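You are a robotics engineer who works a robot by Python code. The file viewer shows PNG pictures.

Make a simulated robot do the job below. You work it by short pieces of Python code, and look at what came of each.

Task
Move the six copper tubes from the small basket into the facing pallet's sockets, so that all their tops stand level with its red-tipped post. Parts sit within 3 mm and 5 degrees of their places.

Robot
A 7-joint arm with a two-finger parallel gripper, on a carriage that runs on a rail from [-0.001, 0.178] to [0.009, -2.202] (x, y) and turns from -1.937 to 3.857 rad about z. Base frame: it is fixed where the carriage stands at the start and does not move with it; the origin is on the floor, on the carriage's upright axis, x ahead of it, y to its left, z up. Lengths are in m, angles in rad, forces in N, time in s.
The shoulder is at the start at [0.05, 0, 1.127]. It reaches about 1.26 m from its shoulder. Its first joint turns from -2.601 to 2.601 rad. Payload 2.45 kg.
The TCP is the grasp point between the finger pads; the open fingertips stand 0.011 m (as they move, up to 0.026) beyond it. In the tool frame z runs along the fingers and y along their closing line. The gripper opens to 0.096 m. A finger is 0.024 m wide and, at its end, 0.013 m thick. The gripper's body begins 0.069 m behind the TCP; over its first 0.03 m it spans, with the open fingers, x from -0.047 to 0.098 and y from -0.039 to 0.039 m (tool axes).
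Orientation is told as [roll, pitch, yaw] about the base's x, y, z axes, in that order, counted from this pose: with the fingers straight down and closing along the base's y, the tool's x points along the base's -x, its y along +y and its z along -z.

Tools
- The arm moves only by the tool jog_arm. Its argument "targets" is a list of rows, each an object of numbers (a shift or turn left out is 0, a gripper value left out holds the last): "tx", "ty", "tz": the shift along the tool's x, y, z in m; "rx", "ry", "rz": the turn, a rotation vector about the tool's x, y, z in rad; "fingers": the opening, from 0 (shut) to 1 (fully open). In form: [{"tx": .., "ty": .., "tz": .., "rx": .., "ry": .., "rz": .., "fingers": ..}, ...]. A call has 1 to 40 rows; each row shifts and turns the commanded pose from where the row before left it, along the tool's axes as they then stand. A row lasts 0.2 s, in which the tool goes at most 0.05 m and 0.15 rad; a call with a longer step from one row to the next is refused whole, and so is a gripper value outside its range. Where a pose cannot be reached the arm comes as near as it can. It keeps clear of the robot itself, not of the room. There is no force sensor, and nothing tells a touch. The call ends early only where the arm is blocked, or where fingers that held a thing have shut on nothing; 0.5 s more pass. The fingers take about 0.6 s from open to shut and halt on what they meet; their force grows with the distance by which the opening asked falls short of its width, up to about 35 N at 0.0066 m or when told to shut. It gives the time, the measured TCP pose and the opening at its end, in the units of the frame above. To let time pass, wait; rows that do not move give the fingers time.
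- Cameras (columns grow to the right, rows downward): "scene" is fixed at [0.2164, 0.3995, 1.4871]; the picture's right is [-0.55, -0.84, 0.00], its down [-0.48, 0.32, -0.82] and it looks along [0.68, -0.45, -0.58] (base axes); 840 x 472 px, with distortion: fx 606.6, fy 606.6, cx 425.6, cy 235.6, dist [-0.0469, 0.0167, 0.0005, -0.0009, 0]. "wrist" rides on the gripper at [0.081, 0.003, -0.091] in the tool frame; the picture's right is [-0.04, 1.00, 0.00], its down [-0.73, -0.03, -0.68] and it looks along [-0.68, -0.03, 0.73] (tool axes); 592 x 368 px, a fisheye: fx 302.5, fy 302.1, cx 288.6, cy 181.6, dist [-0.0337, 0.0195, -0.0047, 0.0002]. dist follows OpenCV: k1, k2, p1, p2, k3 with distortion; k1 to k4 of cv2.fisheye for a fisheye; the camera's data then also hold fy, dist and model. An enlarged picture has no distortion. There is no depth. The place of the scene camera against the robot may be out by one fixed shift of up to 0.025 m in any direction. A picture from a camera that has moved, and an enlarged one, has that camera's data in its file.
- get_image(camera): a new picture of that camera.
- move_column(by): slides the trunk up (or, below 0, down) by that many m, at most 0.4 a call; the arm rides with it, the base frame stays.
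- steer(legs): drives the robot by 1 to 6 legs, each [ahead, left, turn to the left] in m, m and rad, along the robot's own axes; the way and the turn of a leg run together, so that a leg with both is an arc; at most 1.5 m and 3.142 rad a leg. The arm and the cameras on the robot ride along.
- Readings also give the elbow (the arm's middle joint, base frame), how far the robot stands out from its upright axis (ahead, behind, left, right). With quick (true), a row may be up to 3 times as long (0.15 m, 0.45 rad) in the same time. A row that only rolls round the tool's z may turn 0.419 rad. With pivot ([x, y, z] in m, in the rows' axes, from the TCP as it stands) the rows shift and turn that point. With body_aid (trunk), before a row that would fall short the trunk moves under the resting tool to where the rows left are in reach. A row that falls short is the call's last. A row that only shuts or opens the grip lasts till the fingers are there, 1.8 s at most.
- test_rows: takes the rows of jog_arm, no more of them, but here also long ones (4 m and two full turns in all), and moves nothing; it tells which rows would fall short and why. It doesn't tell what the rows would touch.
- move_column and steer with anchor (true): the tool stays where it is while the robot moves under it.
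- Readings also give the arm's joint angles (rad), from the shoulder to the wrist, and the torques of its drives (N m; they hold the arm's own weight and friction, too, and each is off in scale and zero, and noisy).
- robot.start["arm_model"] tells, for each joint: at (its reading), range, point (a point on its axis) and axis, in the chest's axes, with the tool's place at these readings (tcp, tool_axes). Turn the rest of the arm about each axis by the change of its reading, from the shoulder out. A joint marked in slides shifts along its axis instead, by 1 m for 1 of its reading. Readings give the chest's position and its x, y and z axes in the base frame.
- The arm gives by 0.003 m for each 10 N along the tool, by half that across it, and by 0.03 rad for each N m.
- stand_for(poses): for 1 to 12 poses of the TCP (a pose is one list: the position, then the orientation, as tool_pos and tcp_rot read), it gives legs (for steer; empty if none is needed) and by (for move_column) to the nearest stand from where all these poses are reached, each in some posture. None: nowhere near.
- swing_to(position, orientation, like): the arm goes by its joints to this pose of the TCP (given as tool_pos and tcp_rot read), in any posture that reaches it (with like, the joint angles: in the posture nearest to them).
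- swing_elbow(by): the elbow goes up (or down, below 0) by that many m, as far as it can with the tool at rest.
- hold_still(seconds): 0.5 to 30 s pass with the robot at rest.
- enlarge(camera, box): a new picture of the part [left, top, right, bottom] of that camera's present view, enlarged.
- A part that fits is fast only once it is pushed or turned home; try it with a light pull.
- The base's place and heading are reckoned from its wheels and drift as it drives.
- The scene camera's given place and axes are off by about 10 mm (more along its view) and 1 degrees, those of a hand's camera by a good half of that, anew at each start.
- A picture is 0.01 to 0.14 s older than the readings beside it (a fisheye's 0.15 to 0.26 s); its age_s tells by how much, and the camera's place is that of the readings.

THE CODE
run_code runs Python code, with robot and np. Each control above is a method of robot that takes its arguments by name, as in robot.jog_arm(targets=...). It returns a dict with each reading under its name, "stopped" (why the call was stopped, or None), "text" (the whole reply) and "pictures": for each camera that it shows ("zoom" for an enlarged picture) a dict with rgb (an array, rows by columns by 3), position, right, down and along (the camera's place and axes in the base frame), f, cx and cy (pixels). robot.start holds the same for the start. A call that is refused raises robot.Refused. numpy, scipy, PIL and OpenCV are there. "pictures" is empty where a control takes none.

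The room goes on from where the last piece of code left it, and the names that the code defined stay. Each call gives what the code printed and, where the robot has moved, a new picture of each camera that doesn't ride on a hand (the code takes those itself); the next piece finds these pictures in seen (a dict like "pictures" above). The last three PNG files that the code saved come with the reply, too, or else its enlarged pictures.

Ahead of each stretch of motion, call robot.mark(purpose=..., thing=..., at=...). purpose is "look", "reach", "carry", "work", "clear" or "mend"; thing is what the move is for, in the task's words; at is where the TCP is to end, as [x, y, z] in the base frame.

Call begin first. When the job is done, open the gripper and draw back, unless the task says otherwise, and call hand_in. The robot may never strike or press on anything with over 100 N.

Request:
begin()

```text
The code runs in /workdir/runs/start0.
time: 0.0
tool_pos: [0.6074, -0.2656, 1.173]
tcp_rot: [0.0, -0.002, -0.002]
width: 0.096
joint angles: [0.445, 1.972, 0.105, 0.105, 0.0, -1.972, -0.445]
joint torques: [0.33, 19.05, 14.52, 11.16, 0.1, -0.13, 0.19]
elbow: [0.5233, -0.2271, 1.3491]
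trunk travel left (down, up): [-0.632, 0.078]
robot x, y, heading: [-0.0004, -0.0006, 0.001]
stands out: [0.657, 0.267, 0.388, 2.412]
chest position: [0.0002, 0.0003, 1.1264]
chest axes: [[1.0, 0.0, 0.0], [0.0, 1.0, 0.0], [0.0, 0.0, 1.0]]
at 0 s; pictures: scene
```

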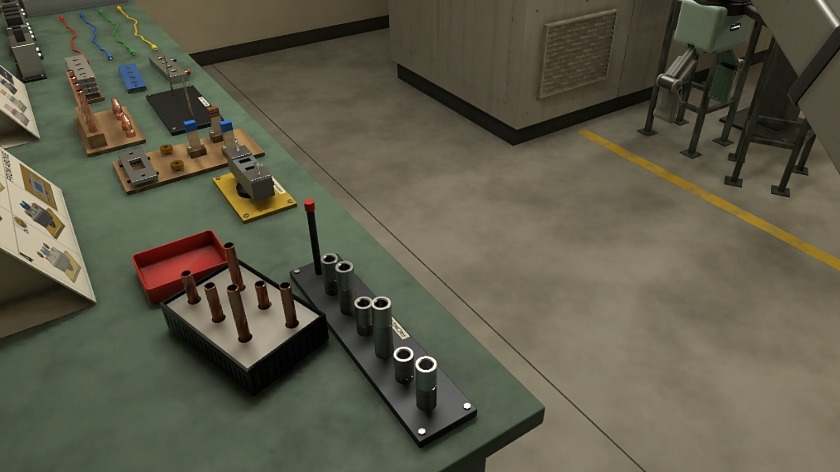

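```python
print(robot.start.keys())
for k,v in robot.start.items():
    if k not in('pictures',): print(k, v)
from PIL import Image
p=robot.start['pictures']['scene']
print({k:v for k,v in p.items() if k!='rgb'})
z=robot.enlarge(camera='scene',box=[140,180,500,460])
print({k:v for k,v in z['pictures']['zoom'].items() if k!='rgb'}, z['pictures']['zoom']['rgb'].shape)
Image.fromarray(z['pictures']['zoom']['rgb']).save('z1.png')
w=robot.get_image(camera='wrist')
print({k:v for k,v in w['pictures']['wrist'].items() if k!='rgb'})
Image.fromarray(w['pictures']['wrist']['rgb']).save('w.png')
```

```text
dict_keys(['stopped', 'text', 'time', 'tool_pos', 'tcp_rot', 'width', 'joint angles', 'joint torques', 'elbow', 'trunk travel left (down, up)', 'robot x, y, heading', 'stands out', 'chest position', 'chest axes', 'pictures', 'arm_model'])
stopped None
text time: 0.0
tool_pos: [0.6074, -0.2656, 1.173]
tcp_rot: [0.0, -0.002, -0.002]
width: 0.096
joint angles: [0.445, 1.972, 0.105, 0.105, 0.0, -1.972, -0.445]
joint torques: [0.33, 19.05, 14.52, 11.16, 0.1, -0.13, 0.19]
elbow: [0.5233, -0.2271, 1.3491]
trunk travel left (down, up): [-0.632, 0.078]
robot x, y, heading: [-0.0004, -0.0006, 0.001]
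stands out: [0.657, 0.267, 0.388, 2.412]
chest position: [0.0002, 0.0003, 1.1264]
chest axes: [[1.0, 0.0, 0.0], [0.0, 1.0, 0.0], [0.0, 0.0, 1.0]]
time 0.0
tool_pos [0.6074, -0.2656, 1.173]
tcp_rot [0.0, -0.002, -0.002]
width 0.096
joint angles [0.445, 1.972, 0.105, 0.105, 0.0, -1.972, -0.445]
joint torques [0.33, 19.05, 14.52, 11.16, 0.1, -0.13, 0.19]
elbow [0.5233, -0.2271, 1.3491]
trunk travel left (down, up) [-0.632, 0.078]
robot x, y, heading [-0.0004, -0.0006, 0.001]
stands out [0.657, 0.267, 0.388, 2.412]
chest position [0.0002, 0.0003, 1.1264]
chest axes [[1.0, 0.0, 0.0], [0.0, 1.0, 0.0], [0.0, 0.0, 1.0]]
arm_model {'at': [0.44471, 1.97205, 0.10524, 0.10524, 0.0, -1.97205, -0.44471], 'range': [[-2.56563, 2.56563], [0.66323, 2.40855], [0.0, 0.29671], [0.0, 0.29671], [-2.86234, 2.86234], [-2.00713, 2.00713], [-3.00197, 3.00197]], 'point': [[0.05, 0.0, -0.13], [0.05, 0.0, 0.0], [0.42, -0.1763, 0.1739], [0.5241, -0.2259, 0.2229], [0.5241, -0.2259, 0.2229], [0.6072, -0.2655, 0.2619], [0.6072, -0.2655, 0.1969]], 'axis': [[0.0, 0.0, -1.0], [-0.4301, -0.9028, 0.0], [0.831, -0.396, 0.3906], [0.831, -0.396, 0.3906], [0.831, -0.396, 0.3906], [-0.4302, -0.9028, 0.0], [0.0, -0.0001, -1.0]], 'slides': [False, False, True, True, False, False, False], 'tcp': [0.6072, -0.2655, 0.0453], 'tool_axes': [[-1.0, 0.0, 0.0], [0.0, 1.0, -0.0001], [0.0, -0.0001, -1.0]]}
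{'position': array([0.2164, 0.3995, 1.4871]), 'right': array([-0.5478, -0.8366,  0.    ]), 'down': array([-0.4828,  0.3161, -0.8167]), 'along': array([ 0.6832, -0.4474, -0.5771]), 'f': 606.6, 'cx': 425.6, 'cy': 235.6, 'fy': 606.6, 'dist': array([-0.0469,  0.0167,  0.0005, -0.0009,  0.    ]), 'model': 'radial', 'age_s': 0.101}
{'position': array([0.2164, 0.3995, 1.4871]), 'right': array([-0.5478, -0.8366,  0.    ]), 'down': array([-0.4828,  0.3161, -0.8167]), 'along': array([ 0.6832, -0.4474, -0.5771]), 'f': 1014.9, 'cx': 599.2, 'cy': 94.0, 'age_s': 0.101} (475, 840, 3)
{'position': array([ 0.5259, -0.2626,  1.263 ]), 'right': array([ 4.030e-02,  9.992e-01, -4.000e-04]), 'down': array([ 0.7339, -0.0293,  0.6787]), 'along': array([ 0.6781, -0.0275, -0.7344]), 'f': 302.5, 'cx': 288.6, 'cy': 181.6, 'fy': 302.1, 'dist': array([-0.0337,  0.0195, -0.0047,  0.0002]), 'model': 'fisheye', 'age_s': 0.256}
at 0 s; pictures: z1.png, w.png
```

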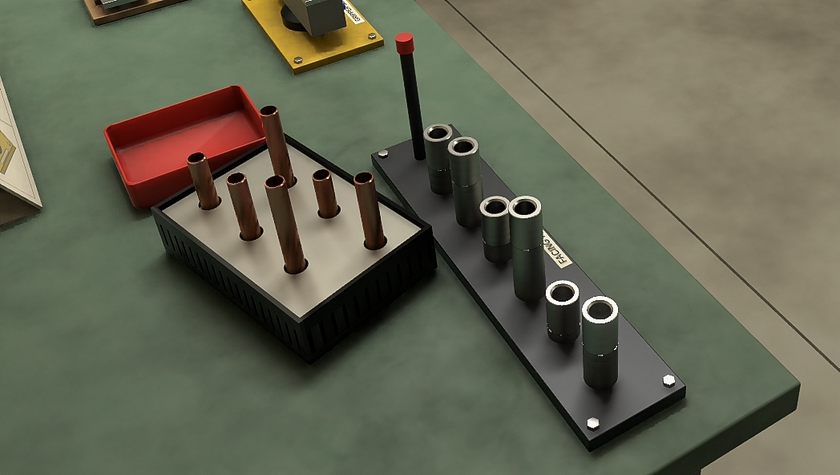

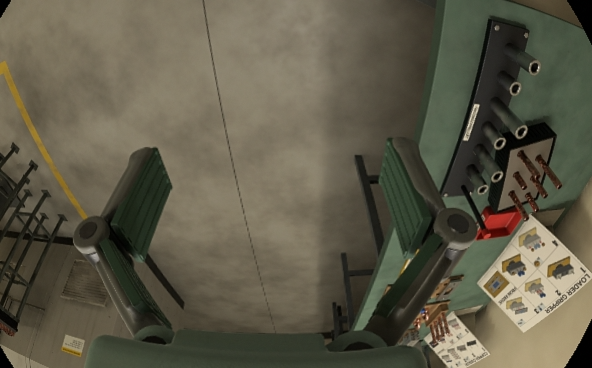

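```python
Z={}
def zoom(cam,box,name):
    z=robot.enlarge(camera=cam,box=box)['pictures']['zoom']
    Z[name]=z
    Image.fromarray(z['rgb']).save(name+'.png')
    print(name,{k:v for k,v in z.items() if k!='rgb'}, z['rgb'].shape)
    return z
zoom('scene',[160,230,340,360],'s_tubes');
zoom('scene',[275,190,425,340],'s_sockA');
zoom('scene',[340,285,490,450],'s_sockB');
```

```text
s_tubes {'position': array([0.2164, 0.3995, 1.4871]), 'right': array([-0.5478, -0.8366,  0.    ]), 'down': array([-0.4828,  0.3161, -0.8167]), 'along': array([ 0.6832, -0.4474, -0.5771]), 'f': 2194.6, 'cx': 1059.4, 'cy': 20.4, 'age_s': 0.101} (475, 840, 3)
s_sockA {'position': array([0.2164, 0.3995, 1.4871]), 'right': array([-0.5478, -0.8366,  0.    ]), 'down': array([-0.4828,  0.3161, -0.8167]), 'along': array([ 0.6832, -0.4474, -0.5771]), 'f': 1912.0, 'cx': 658.8, 'cy': 144.2, 'age_s': 0.101} (475, 840, 3)
s_sockB {'position': array([0.2164, 0.3995, 1.4871]), 'right': array([-0.5478, -0.8366,  0.    ]), 'down': array([-0.4828,  0.3161, -0.8167]), 'along': array([ 0.6832, -0.4474, -0.5771]), 'f': 1731.4, 'cx': 450.2, 'cy': -141.0, 'age_s': 0.101} (475, 840, 3)
at 0 s; pictures: s_tubes.png, s_sockA.png, s_sockB.png
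```

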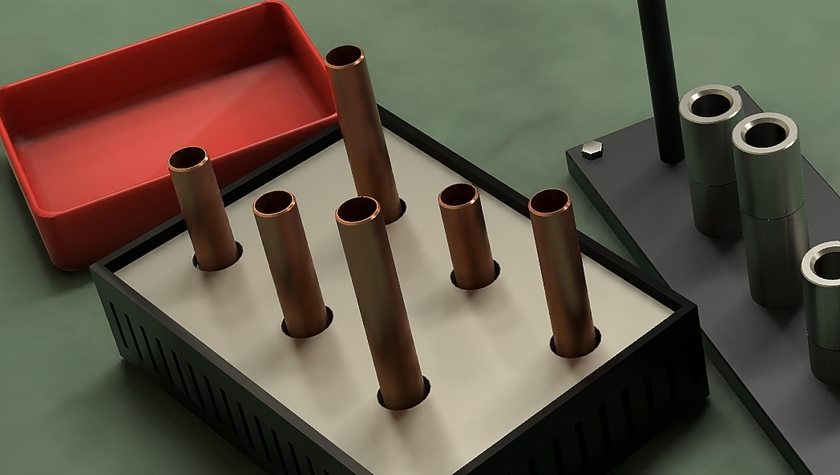

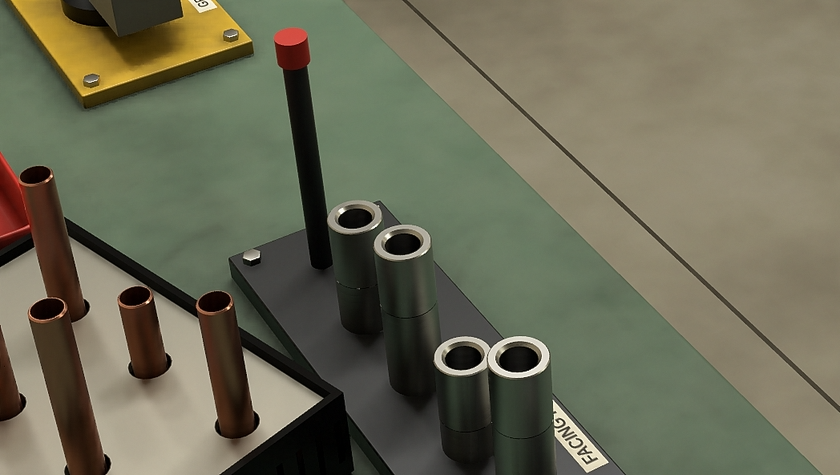

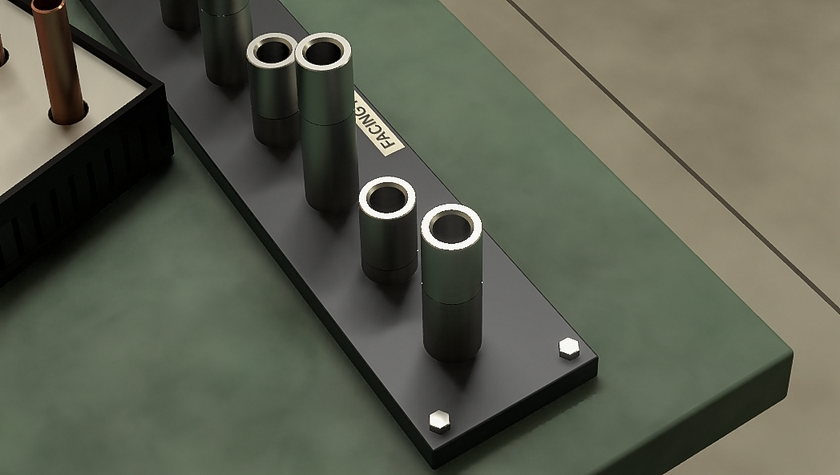

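```python
zoom('wrist',[430,10,592,240],'w0_all');
zoom('wrist',[490,120,580,230],'w0_tubes');
zoom('wrist',[470,200,592,340],'w0_sheet');
```

```text
w0_all {'position': array([ 0.5259, -0.2626,  1.263 ]), 'right': array([ 4.030e-02,  9.992e-01, -4.000e-04]), 'down': array([ 0.7339, -0.0293,  0.6787]), 'along': array([ 0.6781, -0.0275, -0.7344]), 'f': 239.9, 'cx': 77.4, 'cy': 514.2, 'age_s': 0.256} (592, 592, 3)
w0_tubes {'position': array([ 0.5259, -0.2626,  1.263 ]), 'right': array([ 4.030e-02,  9.992e-01, -4.000e-04]), 'down': array([ 0.7339, -0.0293,  0.6787]), 'along': array([ 0.6781, -0.0275, -0.7344]), 'f': 803.6, 'cx': -641.7, 'cy': 324.7, 'age_s': 0.256} (592, 592, 3)
w0_sheet {'position': array([ 0.5259, -0.2626,  1.263 ]), 'right': array([ 4.030e-02,  9.992e-01, -4.000e-04]), 'down': array([ 0.7339, -0.0293,  0.6787]), 'along': array([ 0.6781, -0.0275, -0.7344]), 'f': 285.5, 'cx': -20.4, 'cy': -20.4, 'age_s': 0.256} (592, 592, 3)
at 0 s; pictures: w0_all.png, w0_tubes.png, w0_sheet.png
```

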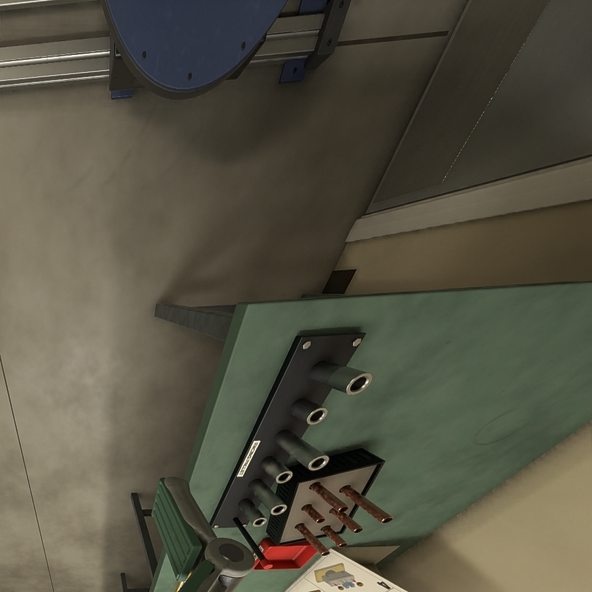

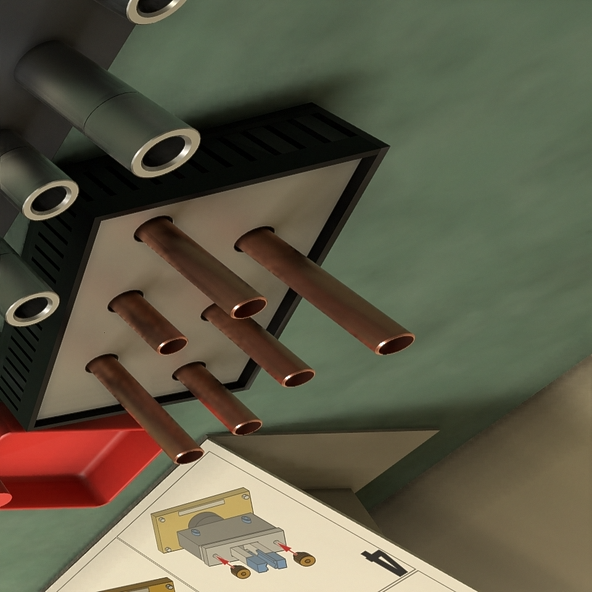

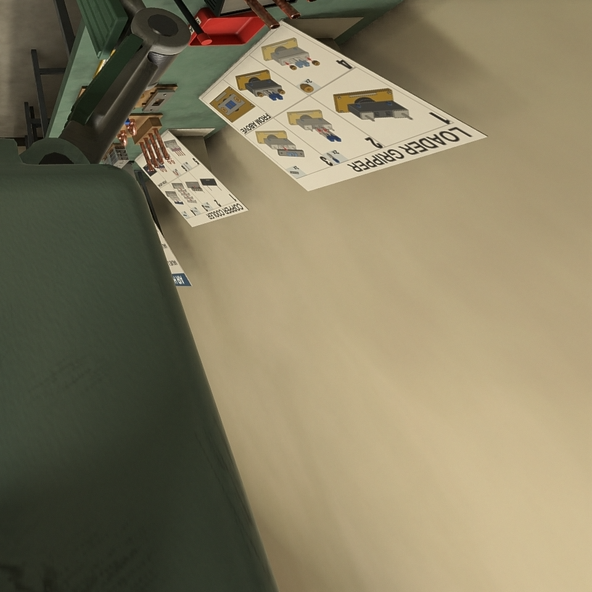

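```python
def ray(z,u,v):
    d=z['along']+z['right']*(u-z['cx'])/z['f']+z['down']*(v-z['cy'])/z['f']
    return np.array(z['position']),d/np.linalg.norm(d)
def proj(z,P):
    d=np.asarray(P)-z['position']
    a=d@z['along']
    return np.stack([z['cx']+z['f']*(d@z['right'])/a, z['cy']+z['f']*(d@z['down'])/a],-1)
def tri(rays):
    A=np.zeros((3,3));b=np.zeros(3)
    for o,d in rays:
        M=np.eye(3)-np.outer(d,d);A+=M;b+=M@o
    P=np.linalg.solve(A,b)
    return P,[np.linalg.norm(np.cross(P-o,d)) for o,d in rays]
np.set_printoptions(precision=4,suppress=True,linewidth=160)
st={'A':((345,55),(385,210)),'B':((188,158),(218,256)),'C':((274,203),(307,322)),'D':((357,210),(404,392)),'E':((459,195),(475,274)),'F':((549,202),(575,342))}
wt={'F':((248,307),(155,229)),'E':((172,346),(127,301)),'A':((189,456),(103,363)),'D':((395,344),(255,239)),'C':((298,378),(218,312)),'B':((247,427),(190,371))}
for k in st:
    for i in (0,1):
        print(k,i,*tri([ray(Z['s_tubes'],*st[k][i]),ray(Z['w0_tubes'],*wt[k][i])]))
zoom('wrist',[480,15,560,115],'w0_sB');
zoom('wrist',[450,110,540,240],'w0_sA');
```

```text
A 0 [0.9625 0.2489 0.9553] [np.float64(0.013429003674419479), np.float64(0.013429003674419824)]
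A 1 [0.96   0.2471 0.8751] [np.float64(0.013538747325517594), np.float64(0.013538747325517353)]
B 0 [0.9724 0.3152 0.9251] [np.float64(0.01323245702659364), np.float64(0.013232457026593458)]
B 1 [0.9711 0.3146 0.8742] [np.float64(0.013068640580364155), np.float64(0.013068640580364206)]
C 0 [0.9132 0.2965 0.9351] [np.float64(0.012980653363709843), np.float64(0.012980653363709843)]
C 1 [0.9135 0.2957 0.8736] [np.float64(0.012415509772294884), np.float64(0.01241550977229502)]
D 0 [0.8541 0.2782 0.9652] [np.float64(0.012781367428359393), np.float64(0.012781367428359947)]
D 1 [0.8527 0.2765 0.8744] [np.float64(0.013012622783979943), np.float64(0.013012622783979962)]
E 0 [0.9029 0.2293 0.9154] [np.float64(0.01327986124844675), np.float64(0.013279861248446736)]
E 1 [0.9017 0.2293 0.8744] [np.float64(0.013367846056065325), np.float64(0.013367846056065424)]
F 0 [0.8439 0.2111 0.9448] [np.float64(0.013356970526716897), np.float64(0.01335697052671699)]
F 1 [0.8425 0.2103 0.8745] [np.float64(0.013002773278122989), np.float64(0.013002773278122931)]
w0_sB {'position': array([ 0.5259, -0.2626,  1.263 ]), 'right': array([ 0.0403,  0.9992, -0.0004]), 'down': array([ 0.7339, -0.0293,  0.6787]), 'along': array([ 0.6781, -0.0275, -0.7344]), 'f': 728.8, 'cx': -554.4, 'cy': 744.7, 'age_s': 0.256} (592, 592, 3)
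w0_sA {'position': array([ 0.5259, -0.2626,  1.263 ]), 'right': array([ 0.0403,  0.9992, -0.0004]), 'down': array([ 0.7339, -0.0293,  0.6787]), 'along': array([ 0.6781, -0.0275, -0.7344]), 'f': 990.3, 'cx': -574.2, 'cy': 327.2, 'age_s': 0.256} (592, 592, 3)
at 0 s; pictures: w0_sB.png, w0_sA.png
```

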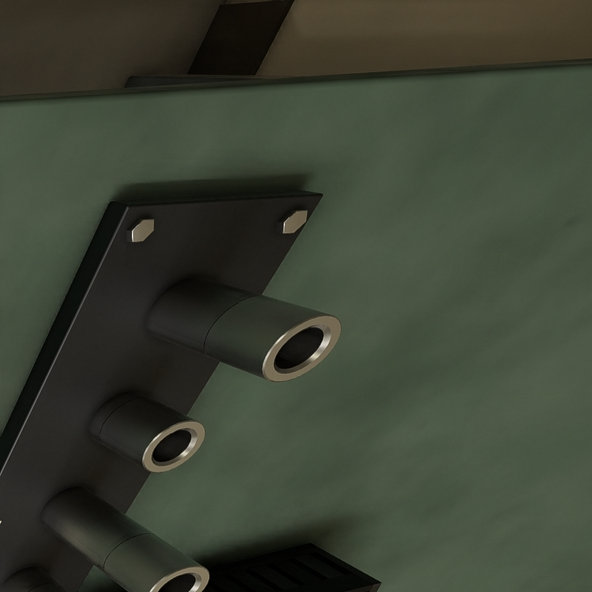

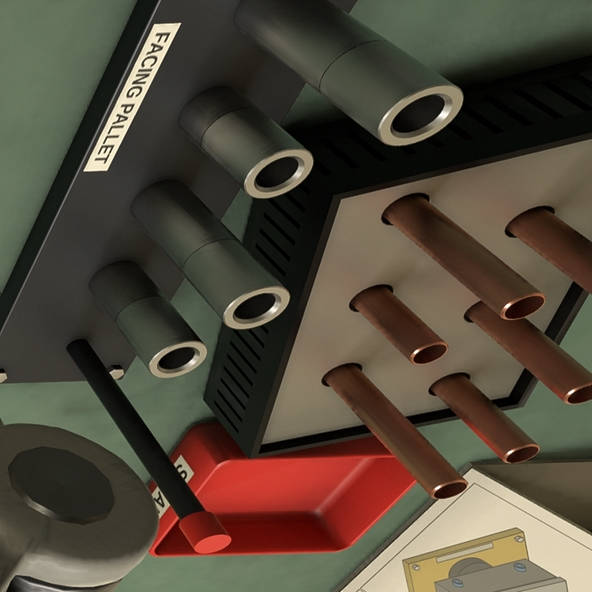

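```python
obs0={
'S1':[('s_sockA',355,217),('w0_sA',178,358)],
'S2':[('s_sockA',403,243),('w0_sA',256,307)],
'S3':[('s_sockA',463,357),('w0_sA',278,173)],
'S4':[('s_sockA',519,357),('w0_sA',421,115)],
'S5':[('s_sockB',387,198),('w0_sB',174,446)],
'S6':[('s_sockB',451,227),('w0_sB',302,348)],
'post':[('s_sockA',292,36),('w0_sA',212,543)],
'bolt1':[('s_sockB',569,347),('w0_sB',143,230)],
'bolt2':[('s_sockB',439,419),('w0_sB',295,222)],
'bolt3':[('s_sockA',252,255),('w0_sA',117,372)],
'pc1':[('s_sockB',598,356),('w0_sB',128,206)],
'pc2':[('s_sockB',433,451),('w0_sB',323,194)],
}
for k,o in obs0.items():
    print(k,*tri([ray(Z[n],u,v) for n,u,v in o]))
print(robot.stand_for(poses=[[0.96,0.25,0.93,0,0,0],[0.85,0.28,1.1,0,0,0],[0.6,0.1,0.95,0,0,0]]))
```

```text
S1 [0.9118 0.1148 0.9064] [np.float64(0.014238844189895518), np.float64(0.014238844189895671)]
S2 [0.8578 0.1143 0.9264] [np.float64(0.01364174770458866), np.float64(0.013641747704588467)]
S3 [0.8031 0.1133 0.8968] [np.float64(0.01358339713897141), np.float64(0.013583397138971448)]
S4 [0.7489 0.113  0.9373] [np.float64(0.013274798981657458), np.float64(0.013274798981657369)]
S5 [0.6942 0.1115 0.8881] [np.float64(0.01339574555810038), np.float64(0.013395745558100332)]
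S6 [0.6405 0.111  0.9179] [np.float64(0.013082919072728752), np.float64(0.01308291907272848)]
post [0.967  0.116  0.9821] [np.float64(0.013776355955055821), np.float64(0.013776355955055952)]
bolt1 [0.6054 0.0692 0.8486] [np.float64(0.012641005549647158), np.float64(0.012641005549647097)]
bolt2 [0.6052 0.1397 0.8479] [np.float64(0.012751544076732926), np.float64(0.012751544076733096)]
bolt3 [0.9849 0.1451 0.8464] [np.float64(0.01481083330522577), np.float64(0.014810833305225856)]
pc1 [0.5963 0.0592 0.8451] [np.float64(0.012728488803587656), np.float64(0.012728488803587993)]
pc2 [0.5955 0.1489 0.8436] [np.float64(0.012868426459551838), np.float64(0.012868426459551788)]
{'stopped': None, 'text': 'legs: [[-0.0006, 0.15, 0.0]]\nby: 0.0', 'legs': [[-0.0006, 0.15, 0.0]], 'by': 0.0, 'pictures': {}}
at 0 s; pictures: scene
```

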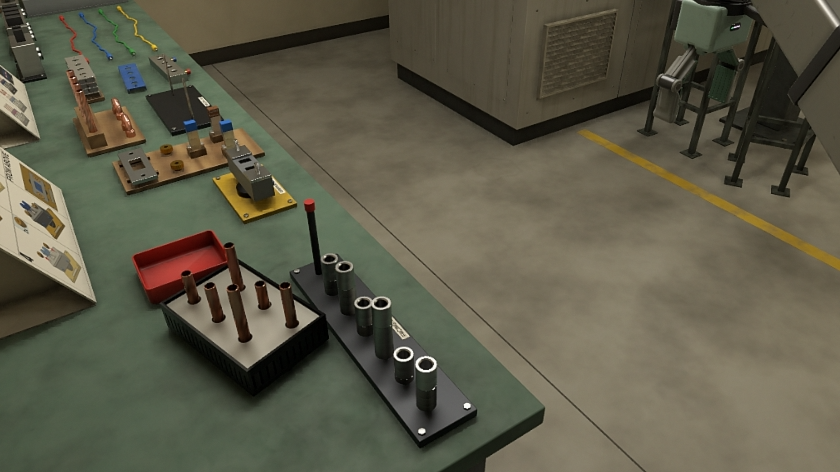

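```python
import cv2
from scipy.spatial.transform import Rotation as Rot
R0=np.diag([-1.,1,-1])
def Rtool(rpy): return Rot.from_euler('xyz',rpy).as_matrix()@R0
def row(d,f=None):
    t=R0.T@np.asarray(d,float); r={'tx':float(t[0]),'ty':float(t[1]),'tz':float(t[2])}
    if f is not None: r['fingers']=float(f)
    return r
pts=np.array([[0.6074,-0.2656,1.172],[0.854,0.278,1.03],[0.854,0.278,0.95],[0.854,0.278,1.12],[0.694,0.11,1.03],[0.972,0.315,1.05],[0.972,0.315,0.91],[0.972,0.315,1.1],[0.64,0.11,1.12],[0.64,0.11,0.96]])
print(robot.test_rows(targets=[row(d) for d in np.diff(pts,axis=0)])['text'])
zoom('scene',[380,340,450,420],'s_56');
zoom('scene',[215,270,305,345],'s_DF');
```

```text
every row is in reach
s_56 {'position': array([0.2164, 0.3995, 1.4871]), 'right': array([-0.5478, -0.8366,  0.    ]), 'down': array([-0.4828,  0.3161, -0.8167]), 'along': array([ 0.6832, -0.4474, -0.5771]), 'f': 3570.4, 'cx': 482.1, 'cy': -615.3, 'age_s': 0.101} (475, 840, 3)
s_DF {'position': array([0.2164, 0.3995, 1.4871]), 'right': array([-0.5478, -0.8366,  0.    ]), 'down': array([-0.4828,  0.3161, -0.8167]), 'along': array([ 0.6832, -0.4474, -0.5771]), 'f': 3807.2, 'cx': 1463.6, 'cy': -216.1, 'age_s': 0.101} (475, 840, 3)
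at 0 s; pictures: scene, s_56.png, s_DF.png
```

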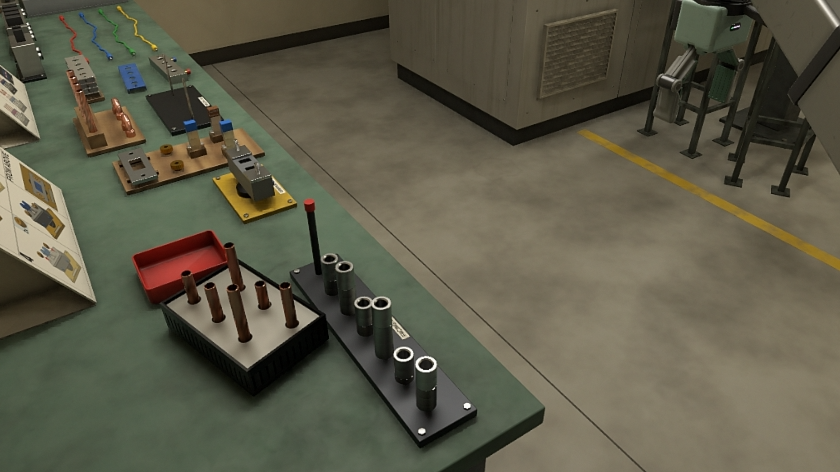

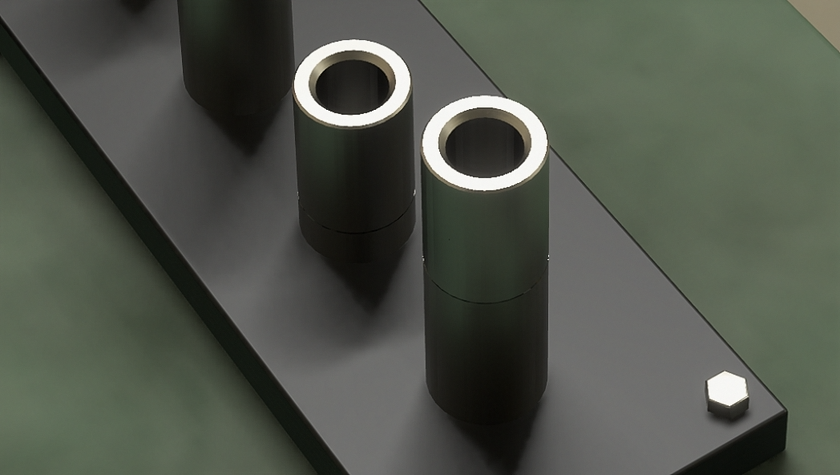

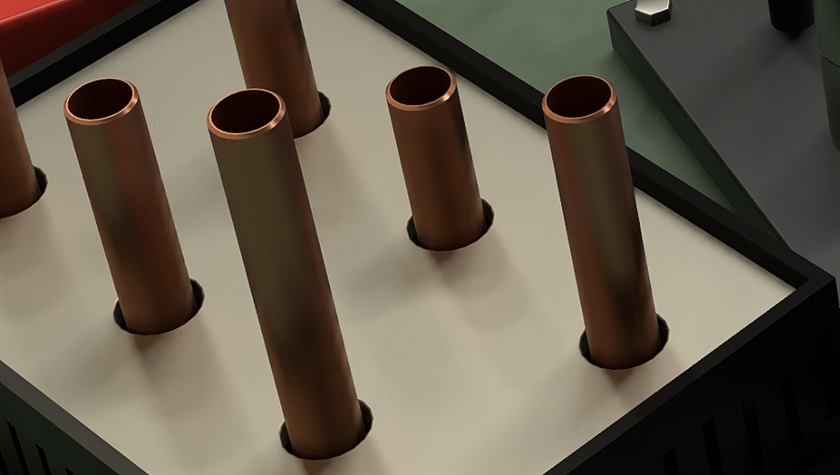

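```python
from scipy import ndimage as ndi
from scipy.optimize import least_squares
CAM={'scene':robot.start['pictures']['scene'],'wrist':w['pictures']['wrist']}
def Rc(z): 
    M=np.stack([z['right'],z['down'],z['along']],1); U,_,V=np.linalg.svd(M); return U@V
def rawpix(cam,dc):
    c=CAM[cam]; dc=np.asarray(dc,float)
    if cam=='scene':
        x,y=dc[0]/dc[2],dc[1]/dc[2]; k1,k2,p1,p2,k3=c['dist']; r2=x*x+y*y
        s=1+k1*r2+k2*r2*r2
        return np.array([c['cx']+c['f']*(x*s+2*p1*x*y+p2*(r2+2*x*x)),c['cy']+c['fy']*(y*s+p1*(r2+2*y*y)+2*p2*x*y)])
    r=np.hypot(dc[0],dc[1]); th=np.arctan2(r,dc[2]); k=c['dist']
    td=th*(1+k[0]*th**2+k[1]*th**4+k[2]*th**6+k[3]*th**8)
    return np.array([c['cx']+c['f']*td*dc[0]/r,c['cy']+c['fy']*td*dc[1]/r])
def zoomdir(cam,dc,half):
    u,v=rawpix(cam,dc); W,H=(840,472) if cam=='scene' else (592,368)
    u=np.clip(u,half,W-half);v=np.clip(v,half,H-half)
    return robot.enlarge(camera=cam,box=[int(u-half),int(v-half),int(u+half),int(v+half)])['pictures']['zoom']
def rect(z,P,size=0.02,res=0.0002):
    g=np.arange(-size,size+1e-9,res); X,Y=np.meshgrid(g,g)
    uv=proj(z,np.stack([P[0]+X,P[1]-Y,P[2]+0*X],-1)).astype(np.float32)
    return cv2.remap(z['rgb'],uv[...,0],uv[...,1],cv2.INTER_CUBIC)
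def fitring(z,P,r0,sign,search=0.002,chan=None,angs=None):
    # sign +1: brighter outward
    im=z['rgb'].astype(float); im=im.mean(2) if chan is None else im[...,chan]
    im=ndi.gaussian_filter(np.sqrt(im+5),0.7)
    P=np.array(P,float); r=r0
    a=np.linspace(0,2*np.pi,90,endpoint=False) if angs is None else angs
    U=np.stack([np.cos(a),np.sin(a),0*a],1)
    def samp(Q):
        uv=proj(z,Q); return ndi.map_coordinates(im,[uv[...,1],uv[...,0]],order=1,mode='nearest')
    g=np.arange(-search,search+1e-9,0.0002); X,Y=np.meshgrid(g,g); C=P+np.stack([X,Y,0*X],-1).reshape(-1,3)
    best=None
    for rr in r0*np.array([0.96,1,1.04]):
        sc=np.clip(sign*(samp(C[:,None]+U*(rr+0.0003))-samp(C[:,None]+U*(rr-0.0003))),-2,2).mean(1)
        i=sc.argmax()
        if best is None or sc[i]>best[0]: best=(sc[i],C[i].copy(),rr)
    _,P,r=best
    for win in (0.0007,0.0005):
        s=np.arange(-win,win+1e-9,0.00002)
        pr=samp(P+U[:,None]*(r+s+0.0001)[None,:,None])-samp(P+U[:,None]*(r+s-0.0001)[None,:,None])
        pr=ndi.gaussian_filter1d(pr*sign,4,axis=1); j=pr.argmax(1); ok=(j>0)&(j<len(s)-1)
        Q=(P+U*(r+s[j])[:,None])[ok]
        o=least_squares(lambda x:(np.hypot(Q[:,0]-x[0],Q[:,1]-x[1])-x[2])*1000,[P[0],P[1],r],loss='cauchy',f_scale=0.1)
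        P[:2]=o.x[:2]; r=o.x[2]
    return P,r,np.median(abs(o.fun))
def tile(z,P,r,label,size=0.018):
    res=size/100; t=rect(z,P,size,res).copy()
    for a in np.linspace(0,2*np.pi,24,endpoint=False):
        t[int(round(100+r/res*np.sin(a))),int(round(100+r/res*np.cos(a)))]=(0,255,255)
    cv2.putText(t,label,(3,14),0,0.5,(255,255,0),1); return t
def sheet(ts,name,n=6):
    ts=list(ts)
    while len(ts)%n: ts.append(np.zeros_like(ts[0]))
    Image.fromarray(np.vstack([np.hstack(ts[i:i+n]) for i in range(0,len(ts),n)])).save(name)
for k in st: obs0[k]=[('s_tubes',*st[k][0]),('w0_tubes',*wt[k][0])]
P0={k:tri([ray(Z[n],u,v) for n,u,v in o])[0] for k,o in obs0.items()}
SOCK=['S1','S2','S3','S4','S5','S6'];TUB=list('ABCDEF')
OBS={'scene':{},'w0':{}}; VIEW={'scene':CAM['scene'],'w0':CAM['wrist']}; PIC={}
ts=[]
for vi,(vn,cam) in enumerate([('scene','scene'),('w0','wrist')]):
    for k in SOCK+TUB:
        n,u,v=obs0[k][vi]; o,d=ray(Z[n],u,v); P=o+d*((P0[k]-o)@d)
        z=zoomdir(cam,Rc(Z[n]).T@d,35 if cam=='scene' else 22); PIC[vn,k]=z
        Pf,r,e=fitring(z,P,0.0129,-1) if k in SOCK else fitring(z,P,0.0069,1,chan=0)
        dc=Rc(z).T@(Pf-o); OBS[vn][k]=dc/np.linalg.norm(dc)
        print(vn,k,Pf,round(r*1000,2),round(e,3),z['f']); ts.append(tile(z,Pf,r,vn+k))
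sheet(ts,'fits.png')
```

```text
scene S1 [0.9213 0.1162 0.9171] 13.71 0.097 4106.6
scene S2 [0.8681 0.1156 0.9364] 13.16 0.07 4106.6
scene S3 [0.8142 0.1148 0.9059] 13.16 0.047 4101.7
scene S4 [0.7594 0.1151 0.946 ] 13.13 0.072 4101.7
scene S5 [0.7055 0.1143 0.8955] 13.13 0.061 4092.0
scene S6 [0.6517 0.1139 0.9246] 13.16 0.056 4087.1
scene A [0.9704 0.25   0.9663] 6.87 0.041 4087.1
scene B [0.981  0.316  0.9358] 6.83 0.041 4077.4
scene C [0.9221 0.2973 0.9453] 6.83 0.034 4082.3
scene D [0.8628 0.2789 0.9751] 6.84 0.021 4087.1
scene E [0.9122 0.2306 0.9256] 6.86 0.037 4092.0
scene F [0.8535 0.212  0.9548] 6.86 0.024 4092.0
w0 S1 [0.9036 0.1137 0.8956] 13.69 0.075 2208.4
w0 S2 [0.8491 0.1131 0.9163] 13.69 0.063 2208.4
w0 S3 [0.7936 0.1114 0.8876] 13.63 0.061 2120.1
w0 S4 [0.7392 0.1104 0.9286] 13.62 0.055 1783.4
w0 S5 [0.6839 0.1081 0.8807] 13.47 0.05 1652.2
w0 S6 [0.6301 0.1073 0.9113] 13.46 0.056 1314.5
w0 A [0.956  0.2496 0.9443] 6.88 0.061 1769.1
w0 B [0.9655 0.3158 0.9144] 6.81 0.073 1670.9
w0 C [0.906  0.2969 0.9248] 6.85 0.063 1602.2
w0 D [0.8467 0.2781 0.9553] 6.87 0.062 1440.3
w0 E [0.8947 0.229  0.9052] 6.84 0.043 1906.5
w0 F [0.8361 0.2113 0.9348] 6.85 0.06 1729.9
at 0 s; pictures: fits.png
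```

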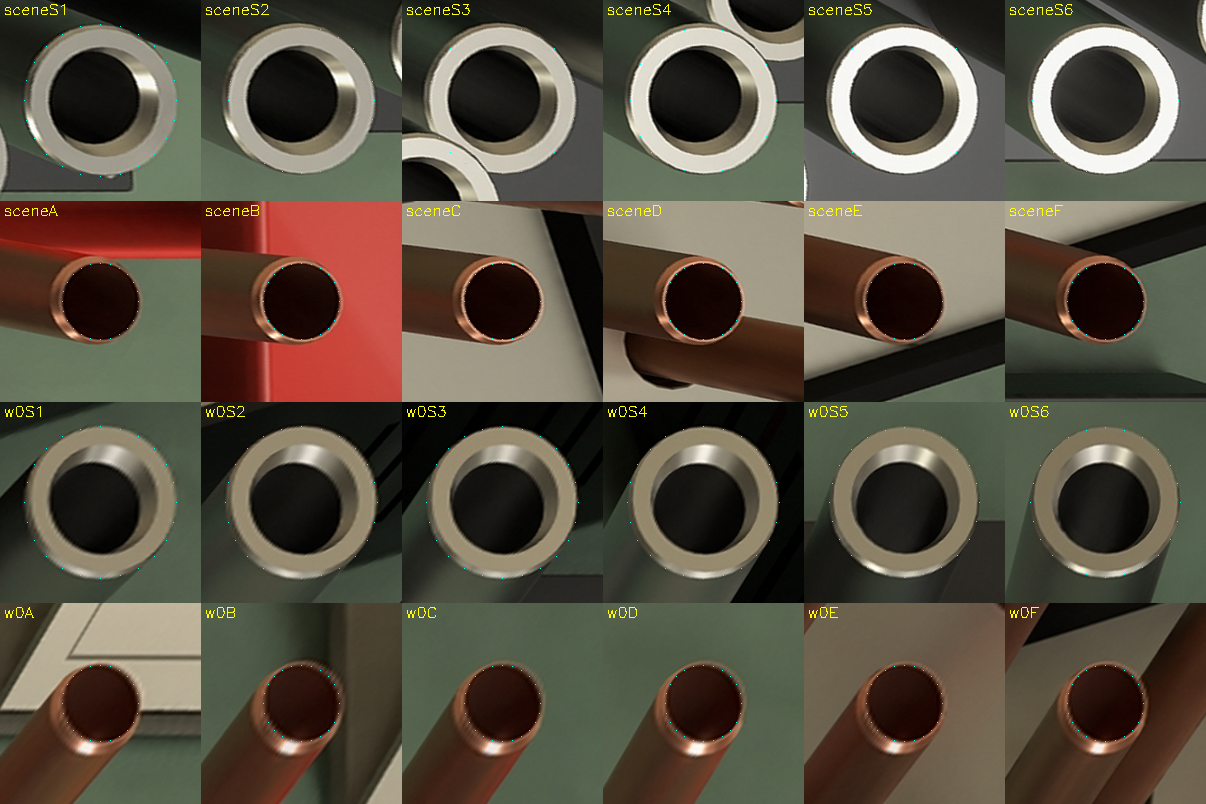

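```python
zl=zoom('wrist',[70,130,200,280],'fl'); zr=zoom('wrist',[360,120,490,270],'fr')
s0=robot.start; T0=np.array(s0['tool_pos']); Rt0=Rtool(s0['tcp_rot'])
print(Rt0.T@(zl['position']-T0)); print(Rt0.T@Rc(zl))
for z,sg,n in((zl,-1,'fl'),(zr,1,'fr')):
    im=z['rgb'].copy()
    for x in(-0.012,0,0.012):
        for zz in (0.011,0,-0.02):
            u,v=proj(z,T0+Rt0@[x,sg*0.048,zz]); cv2.circle(im,(int(u),int(v)),2,(255,0,0),-1)
    Image.fromarray(im).resize((1184,1184),Image.BICUBIC).save(n+'.png')
```

```text
fl {'position': array([ 0.5259, -0.2626,  1.263 ]), 'right': array([ 0.0403,  0.9992, -0.0004]), 'down': array([ 0.7339, -0.0293,  0.6787]), 'along': array([ 0.6781, -0.0275, -0.7344]), 'f': 918.9, 'cx': 870.2, 'cy': 198.5, 'age_s': 0.256} (592, 592, 3)
fr {'position': array([ 0.5259, -0.2626,  1.263 ]), 'right': array([ 0.0403,  0.9992, -0.0004]), 'down': array([ 0.7339, -0.0293,  0.6787]), 'along': array([ 0.6781, -0.0275, -0.7344]), 'f': 963.7, 'cx': -220.8, 'cy': 240.1, 'age_s': 0.256} (592, 592, 3)
[ 0.0813  0.0028 -0.0902]
[[-0.0382 -0.7353 -0.6767]
 [ 0.9993 -0.0278 -0.0262]
 [ 0.0004 -0.6772  0.7358]]
at 0 s; pictures: fl.png, fr.png
```

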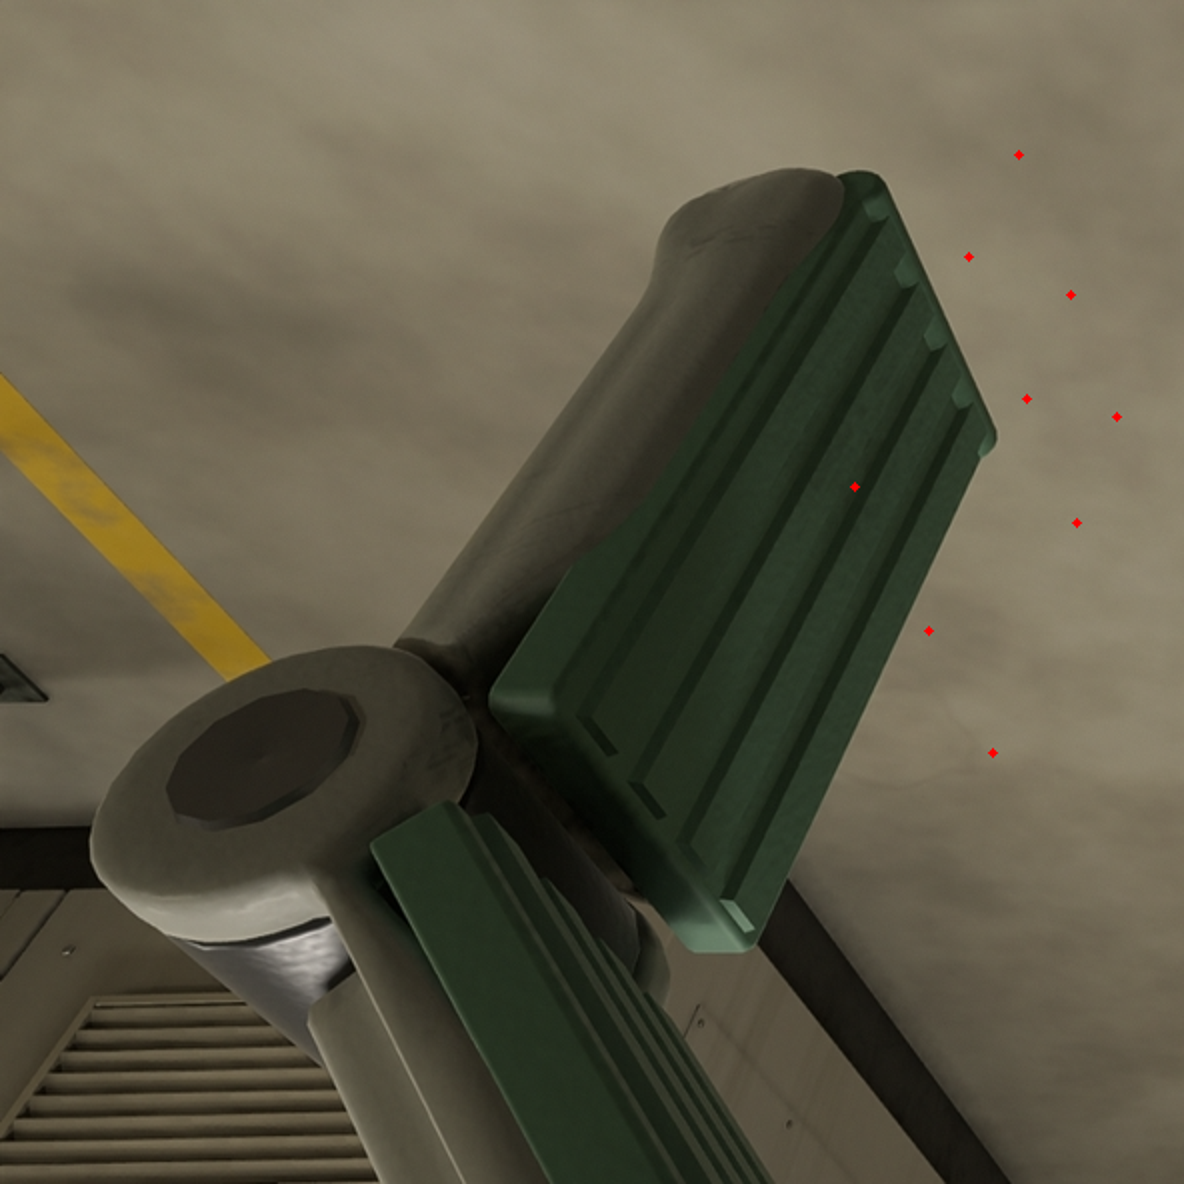

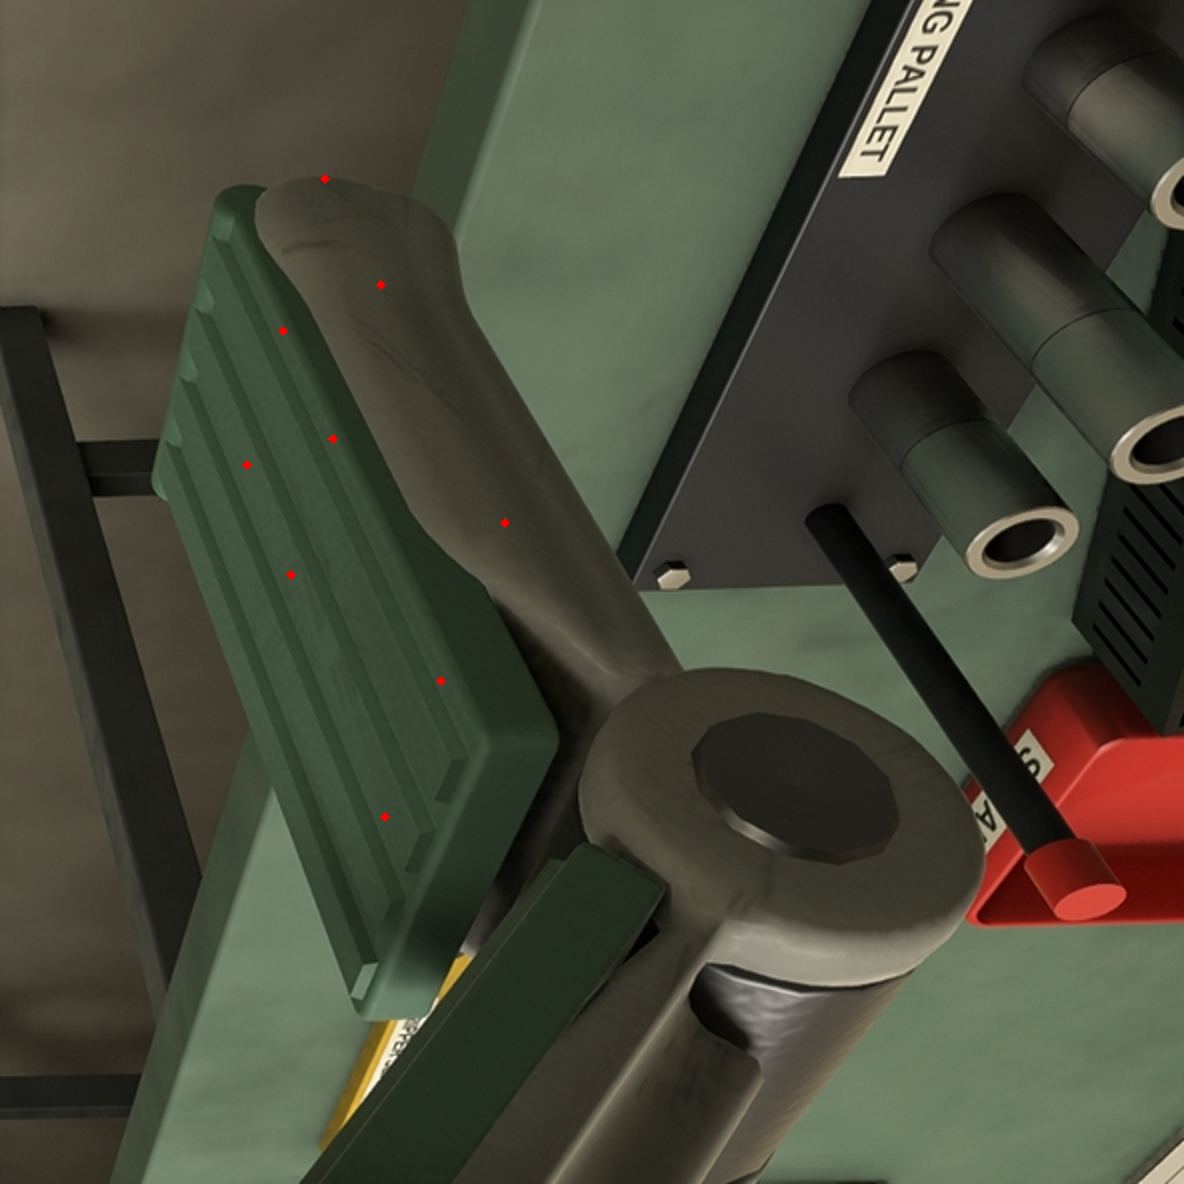

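```python
pC0=Rt0.T@(zl['position']-T0); RC0=Rt0.T@Rc(zl)
pairs={'cap':((263,757),(796,783)),'b1':((598,735),(450,780)),'b2':((648,800),(419,851)),'b4':((736,915),(364,981)),
't1':((876,210),(221,236)),'t2':((905,275),(204,303)),'t3':((934,338),(187,371)),'t4':((962,398),(172,435)),
'pb':((552,702),(484,742)),'pp':((373,846),(665,886)),'tn':((880,178),(220,193)),'tf':((996,440),(152,485))}
def dcam(z,u,v):
    d=np.array([(u-z['cx'])/z['f'],(v-z['cy'])/z['f'],1]); return d/np.linalg.norm(d)
FO={k:(dcam(zl,(a[0]-.5)/2,(a[1]-.5)/2),dcam(zr,(b[0]-.5)/2,(b[1]-.5)/2)) for k,(a,b) in pairs.items()}
FK_=list(FO)
def finger_res(pC,RC,X):
    r=[];D=dict(zip(FK_,X.reshape(-1,3)))
    for k in FK_:
        for sg,d in zip((-1,1),FO[k]):
            q=RC.T@(D[k]*[1,sg,1]-pC); r+=list((q/np.linalg.norm(q)-d)/0.0015)
    r+=[(D['tn'][0]+D['tf'][0])/0.0005,(D['tn'][0]-0.0115)/0.001,(D['tf'][1]-0.048)/0.001,(D['tf'][2]-0.0105)/0.001,(D['tn'][2]-D['tf'][2])/0.0005]
    r+=[(D['t1'][0]+D['t4'][0])/0.0005,(D['t2'][0]+D['t3'][0])/0.0005,(D['b1'][0]+D['b4'][0])/0.0005,(D['b1'][0]-D['t1'][0])/0.001]
    for a,b in(('t1','t4'),('t2','t3'),('t1','t2'),('b1','b4'),('b1','b2')): r+=list((D[a][1:]-D[b][1:])/0.0001)
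    return r
def f(x):
    return np.r_[finger_res(pC0+x[:3],Rot.from_rotvec(x[3:6]).as_matrix()@RC0,x[6:]),x[:3]/0.006,x[3:6]/0.012]
XF0=np.tile([0,0.05,-0.01],len(FK_))
o=least_squares(f,np.r_[np.zeros(6),XF0],x_scale=0.001)
print(o.cost,o.x[:6]); 
for k,p in zip(FK_,o.x[6:].reshape(-1,3)): print(k,p)
XF0=o.x[6:]; camx=o.x[:6]
print(np.sqrt(np.diag(np.linalg.inv(o.jac.T@o.jac)))[:6])

def fitsock(z,P,s0=1.0,mask=None):
    im=ndi.gaussian_filter(z['rgb'].astype(float).mean(2),0.7); P=np.array(P,float); s=s0
    def samp(Q):
        uv=proj(z,Q); return ndi.map_coordinates(im,[uv[...,1],uv[...,0]],order=1,mode='nearest')
    c=z['position']-P; a0=np.arctan2(c[1],c[0])
    for win in (0.0007,0.0004,0.0003):
        Qs=[];ids=[]
        for i,(r,a) in enumerate([(0.0096,a0+np.linspace(-np.pi,np.pi,90,endpoint=False)),(0.0129,a0+np.pi+np.linspace(-1,1,30))]):
            U=np.stack([np.cos(a),np.sin(a),0*a],1); t=np.arange(-win,win+1e-9,0.00002)
            pr=samp(P+U[:,None]*(r*s+t+0.0001)[None,:,None])-samp(P+U[:,None]*(r*s+t-0.0001)[None,:,None])
            pr=abs(ndi.gaussian_filter1d(pr,3,axis=1)); j=pr.argmax(1); ok=(j>0)&(j<len(t)-1)&(pr.max(1)>4)
            Q=P+U*(r*s+t[j])[:,None]
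            if mask is not None: ok&=mask(Q)
            Qs.append(Q[ok]); ids+= [r]*ok.sum()
        Q=np.vstack(Qs); ids=np.array(ids)
        o=least_squares(lambda x:(np.hypot(Q[:,0]-x[0],Q[:,1]-x[1])-x[2]*ids)*1000,[P[0],P[1],s],loss='cauchy',f_scale=0.1)
        P[:2]=o.x[:2]; s=o.x[2]
    return P,s,np.median(abs(o.fun)),len(Q)
ts=[]
for vn in('scene','w0'):
    for k in SOCK:
        z=PIC[vn,k]; d=Rc(z)@OBS[vn][k]; oo=z['position']; P=oo+d*((P0[k]-oo)@d)
        Pf,s,e,n=fitsock(z,P); print(vn,k,(Pf-P)*1000,round(s,4),round(e,3),n)
        dc=Rc(z).T@(Pf-oo); OBS[vn][k]=dc/np.linalg.norm(dc); ts.append(tile(z,Pf,0.0096*s,vn+k))
sheet(ts,'fits.png')
```

```text
7.541503327146848 [-0.001   0.0074  0.0031 -0.0048 -0.0046 -0.0009]
cap [ 0.0119  0.0616 -0.035 ]
b1 [ 0.0083  0.0489 -0.0315]
b2 [ 0.0028  0.0489 -0.0315]
b4 [-0.0083  0.0489 -0.0315]
t1 [0.0084 0.0493 0.0111]
t2 [0.003  0.0493 0.0111]
t3 [-0.0027  0.0493  0.0111]
t4 [-0.0084  0.0493  0.0111]
pb [ 0.0118  0.0492 -0.0322]
pp [ 0.0108  0.0545 -0.0394]
tn [0.0118 0.0481 0.0105]
tf [-0.0122  0.0481  0.0104]
[0.0017 0.0005 0.0022 0.0022 0.0086 0.0026]
scene S1 [ 0.5832 -0.255   0.    ] 1.0276 0.06 111
scene S2 [-0.0013 -0.0061  0.    ] 1.0255 0.059 116
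scene S3 [0.0041 0.045  0.    ] 1.0253 0.041 118
scene S4 [-0.0078  0.0113  0.    ] 1.0261 0.042 119
scene S5 [-0.0188  0.0068  0.    ] 1.0252 0.041 119
scene S6 [-0.0262  0.0058  0.    ] 1.026 0.04 120
w0 S1 [0.4685 0.4706 0.    ] 1.0221 0.065 109
w0 S2 [0.4112 0.4848 0.    ] 1.0232 0.067 111
w0 S3 [0.2774 0.4697 0.    ] 1.0208 0.058 116
w0 S4 [0.2723 0.4893 0.    ] 1.0214 0.047 112
w0 S5 [0.1968 0.5229 0.    ] 1.0155 0.06 117
w0 S6 [0.1328 0.5247 0.    ] 1.0142 0.054 107
at 0 s; pictures: fits.png
```

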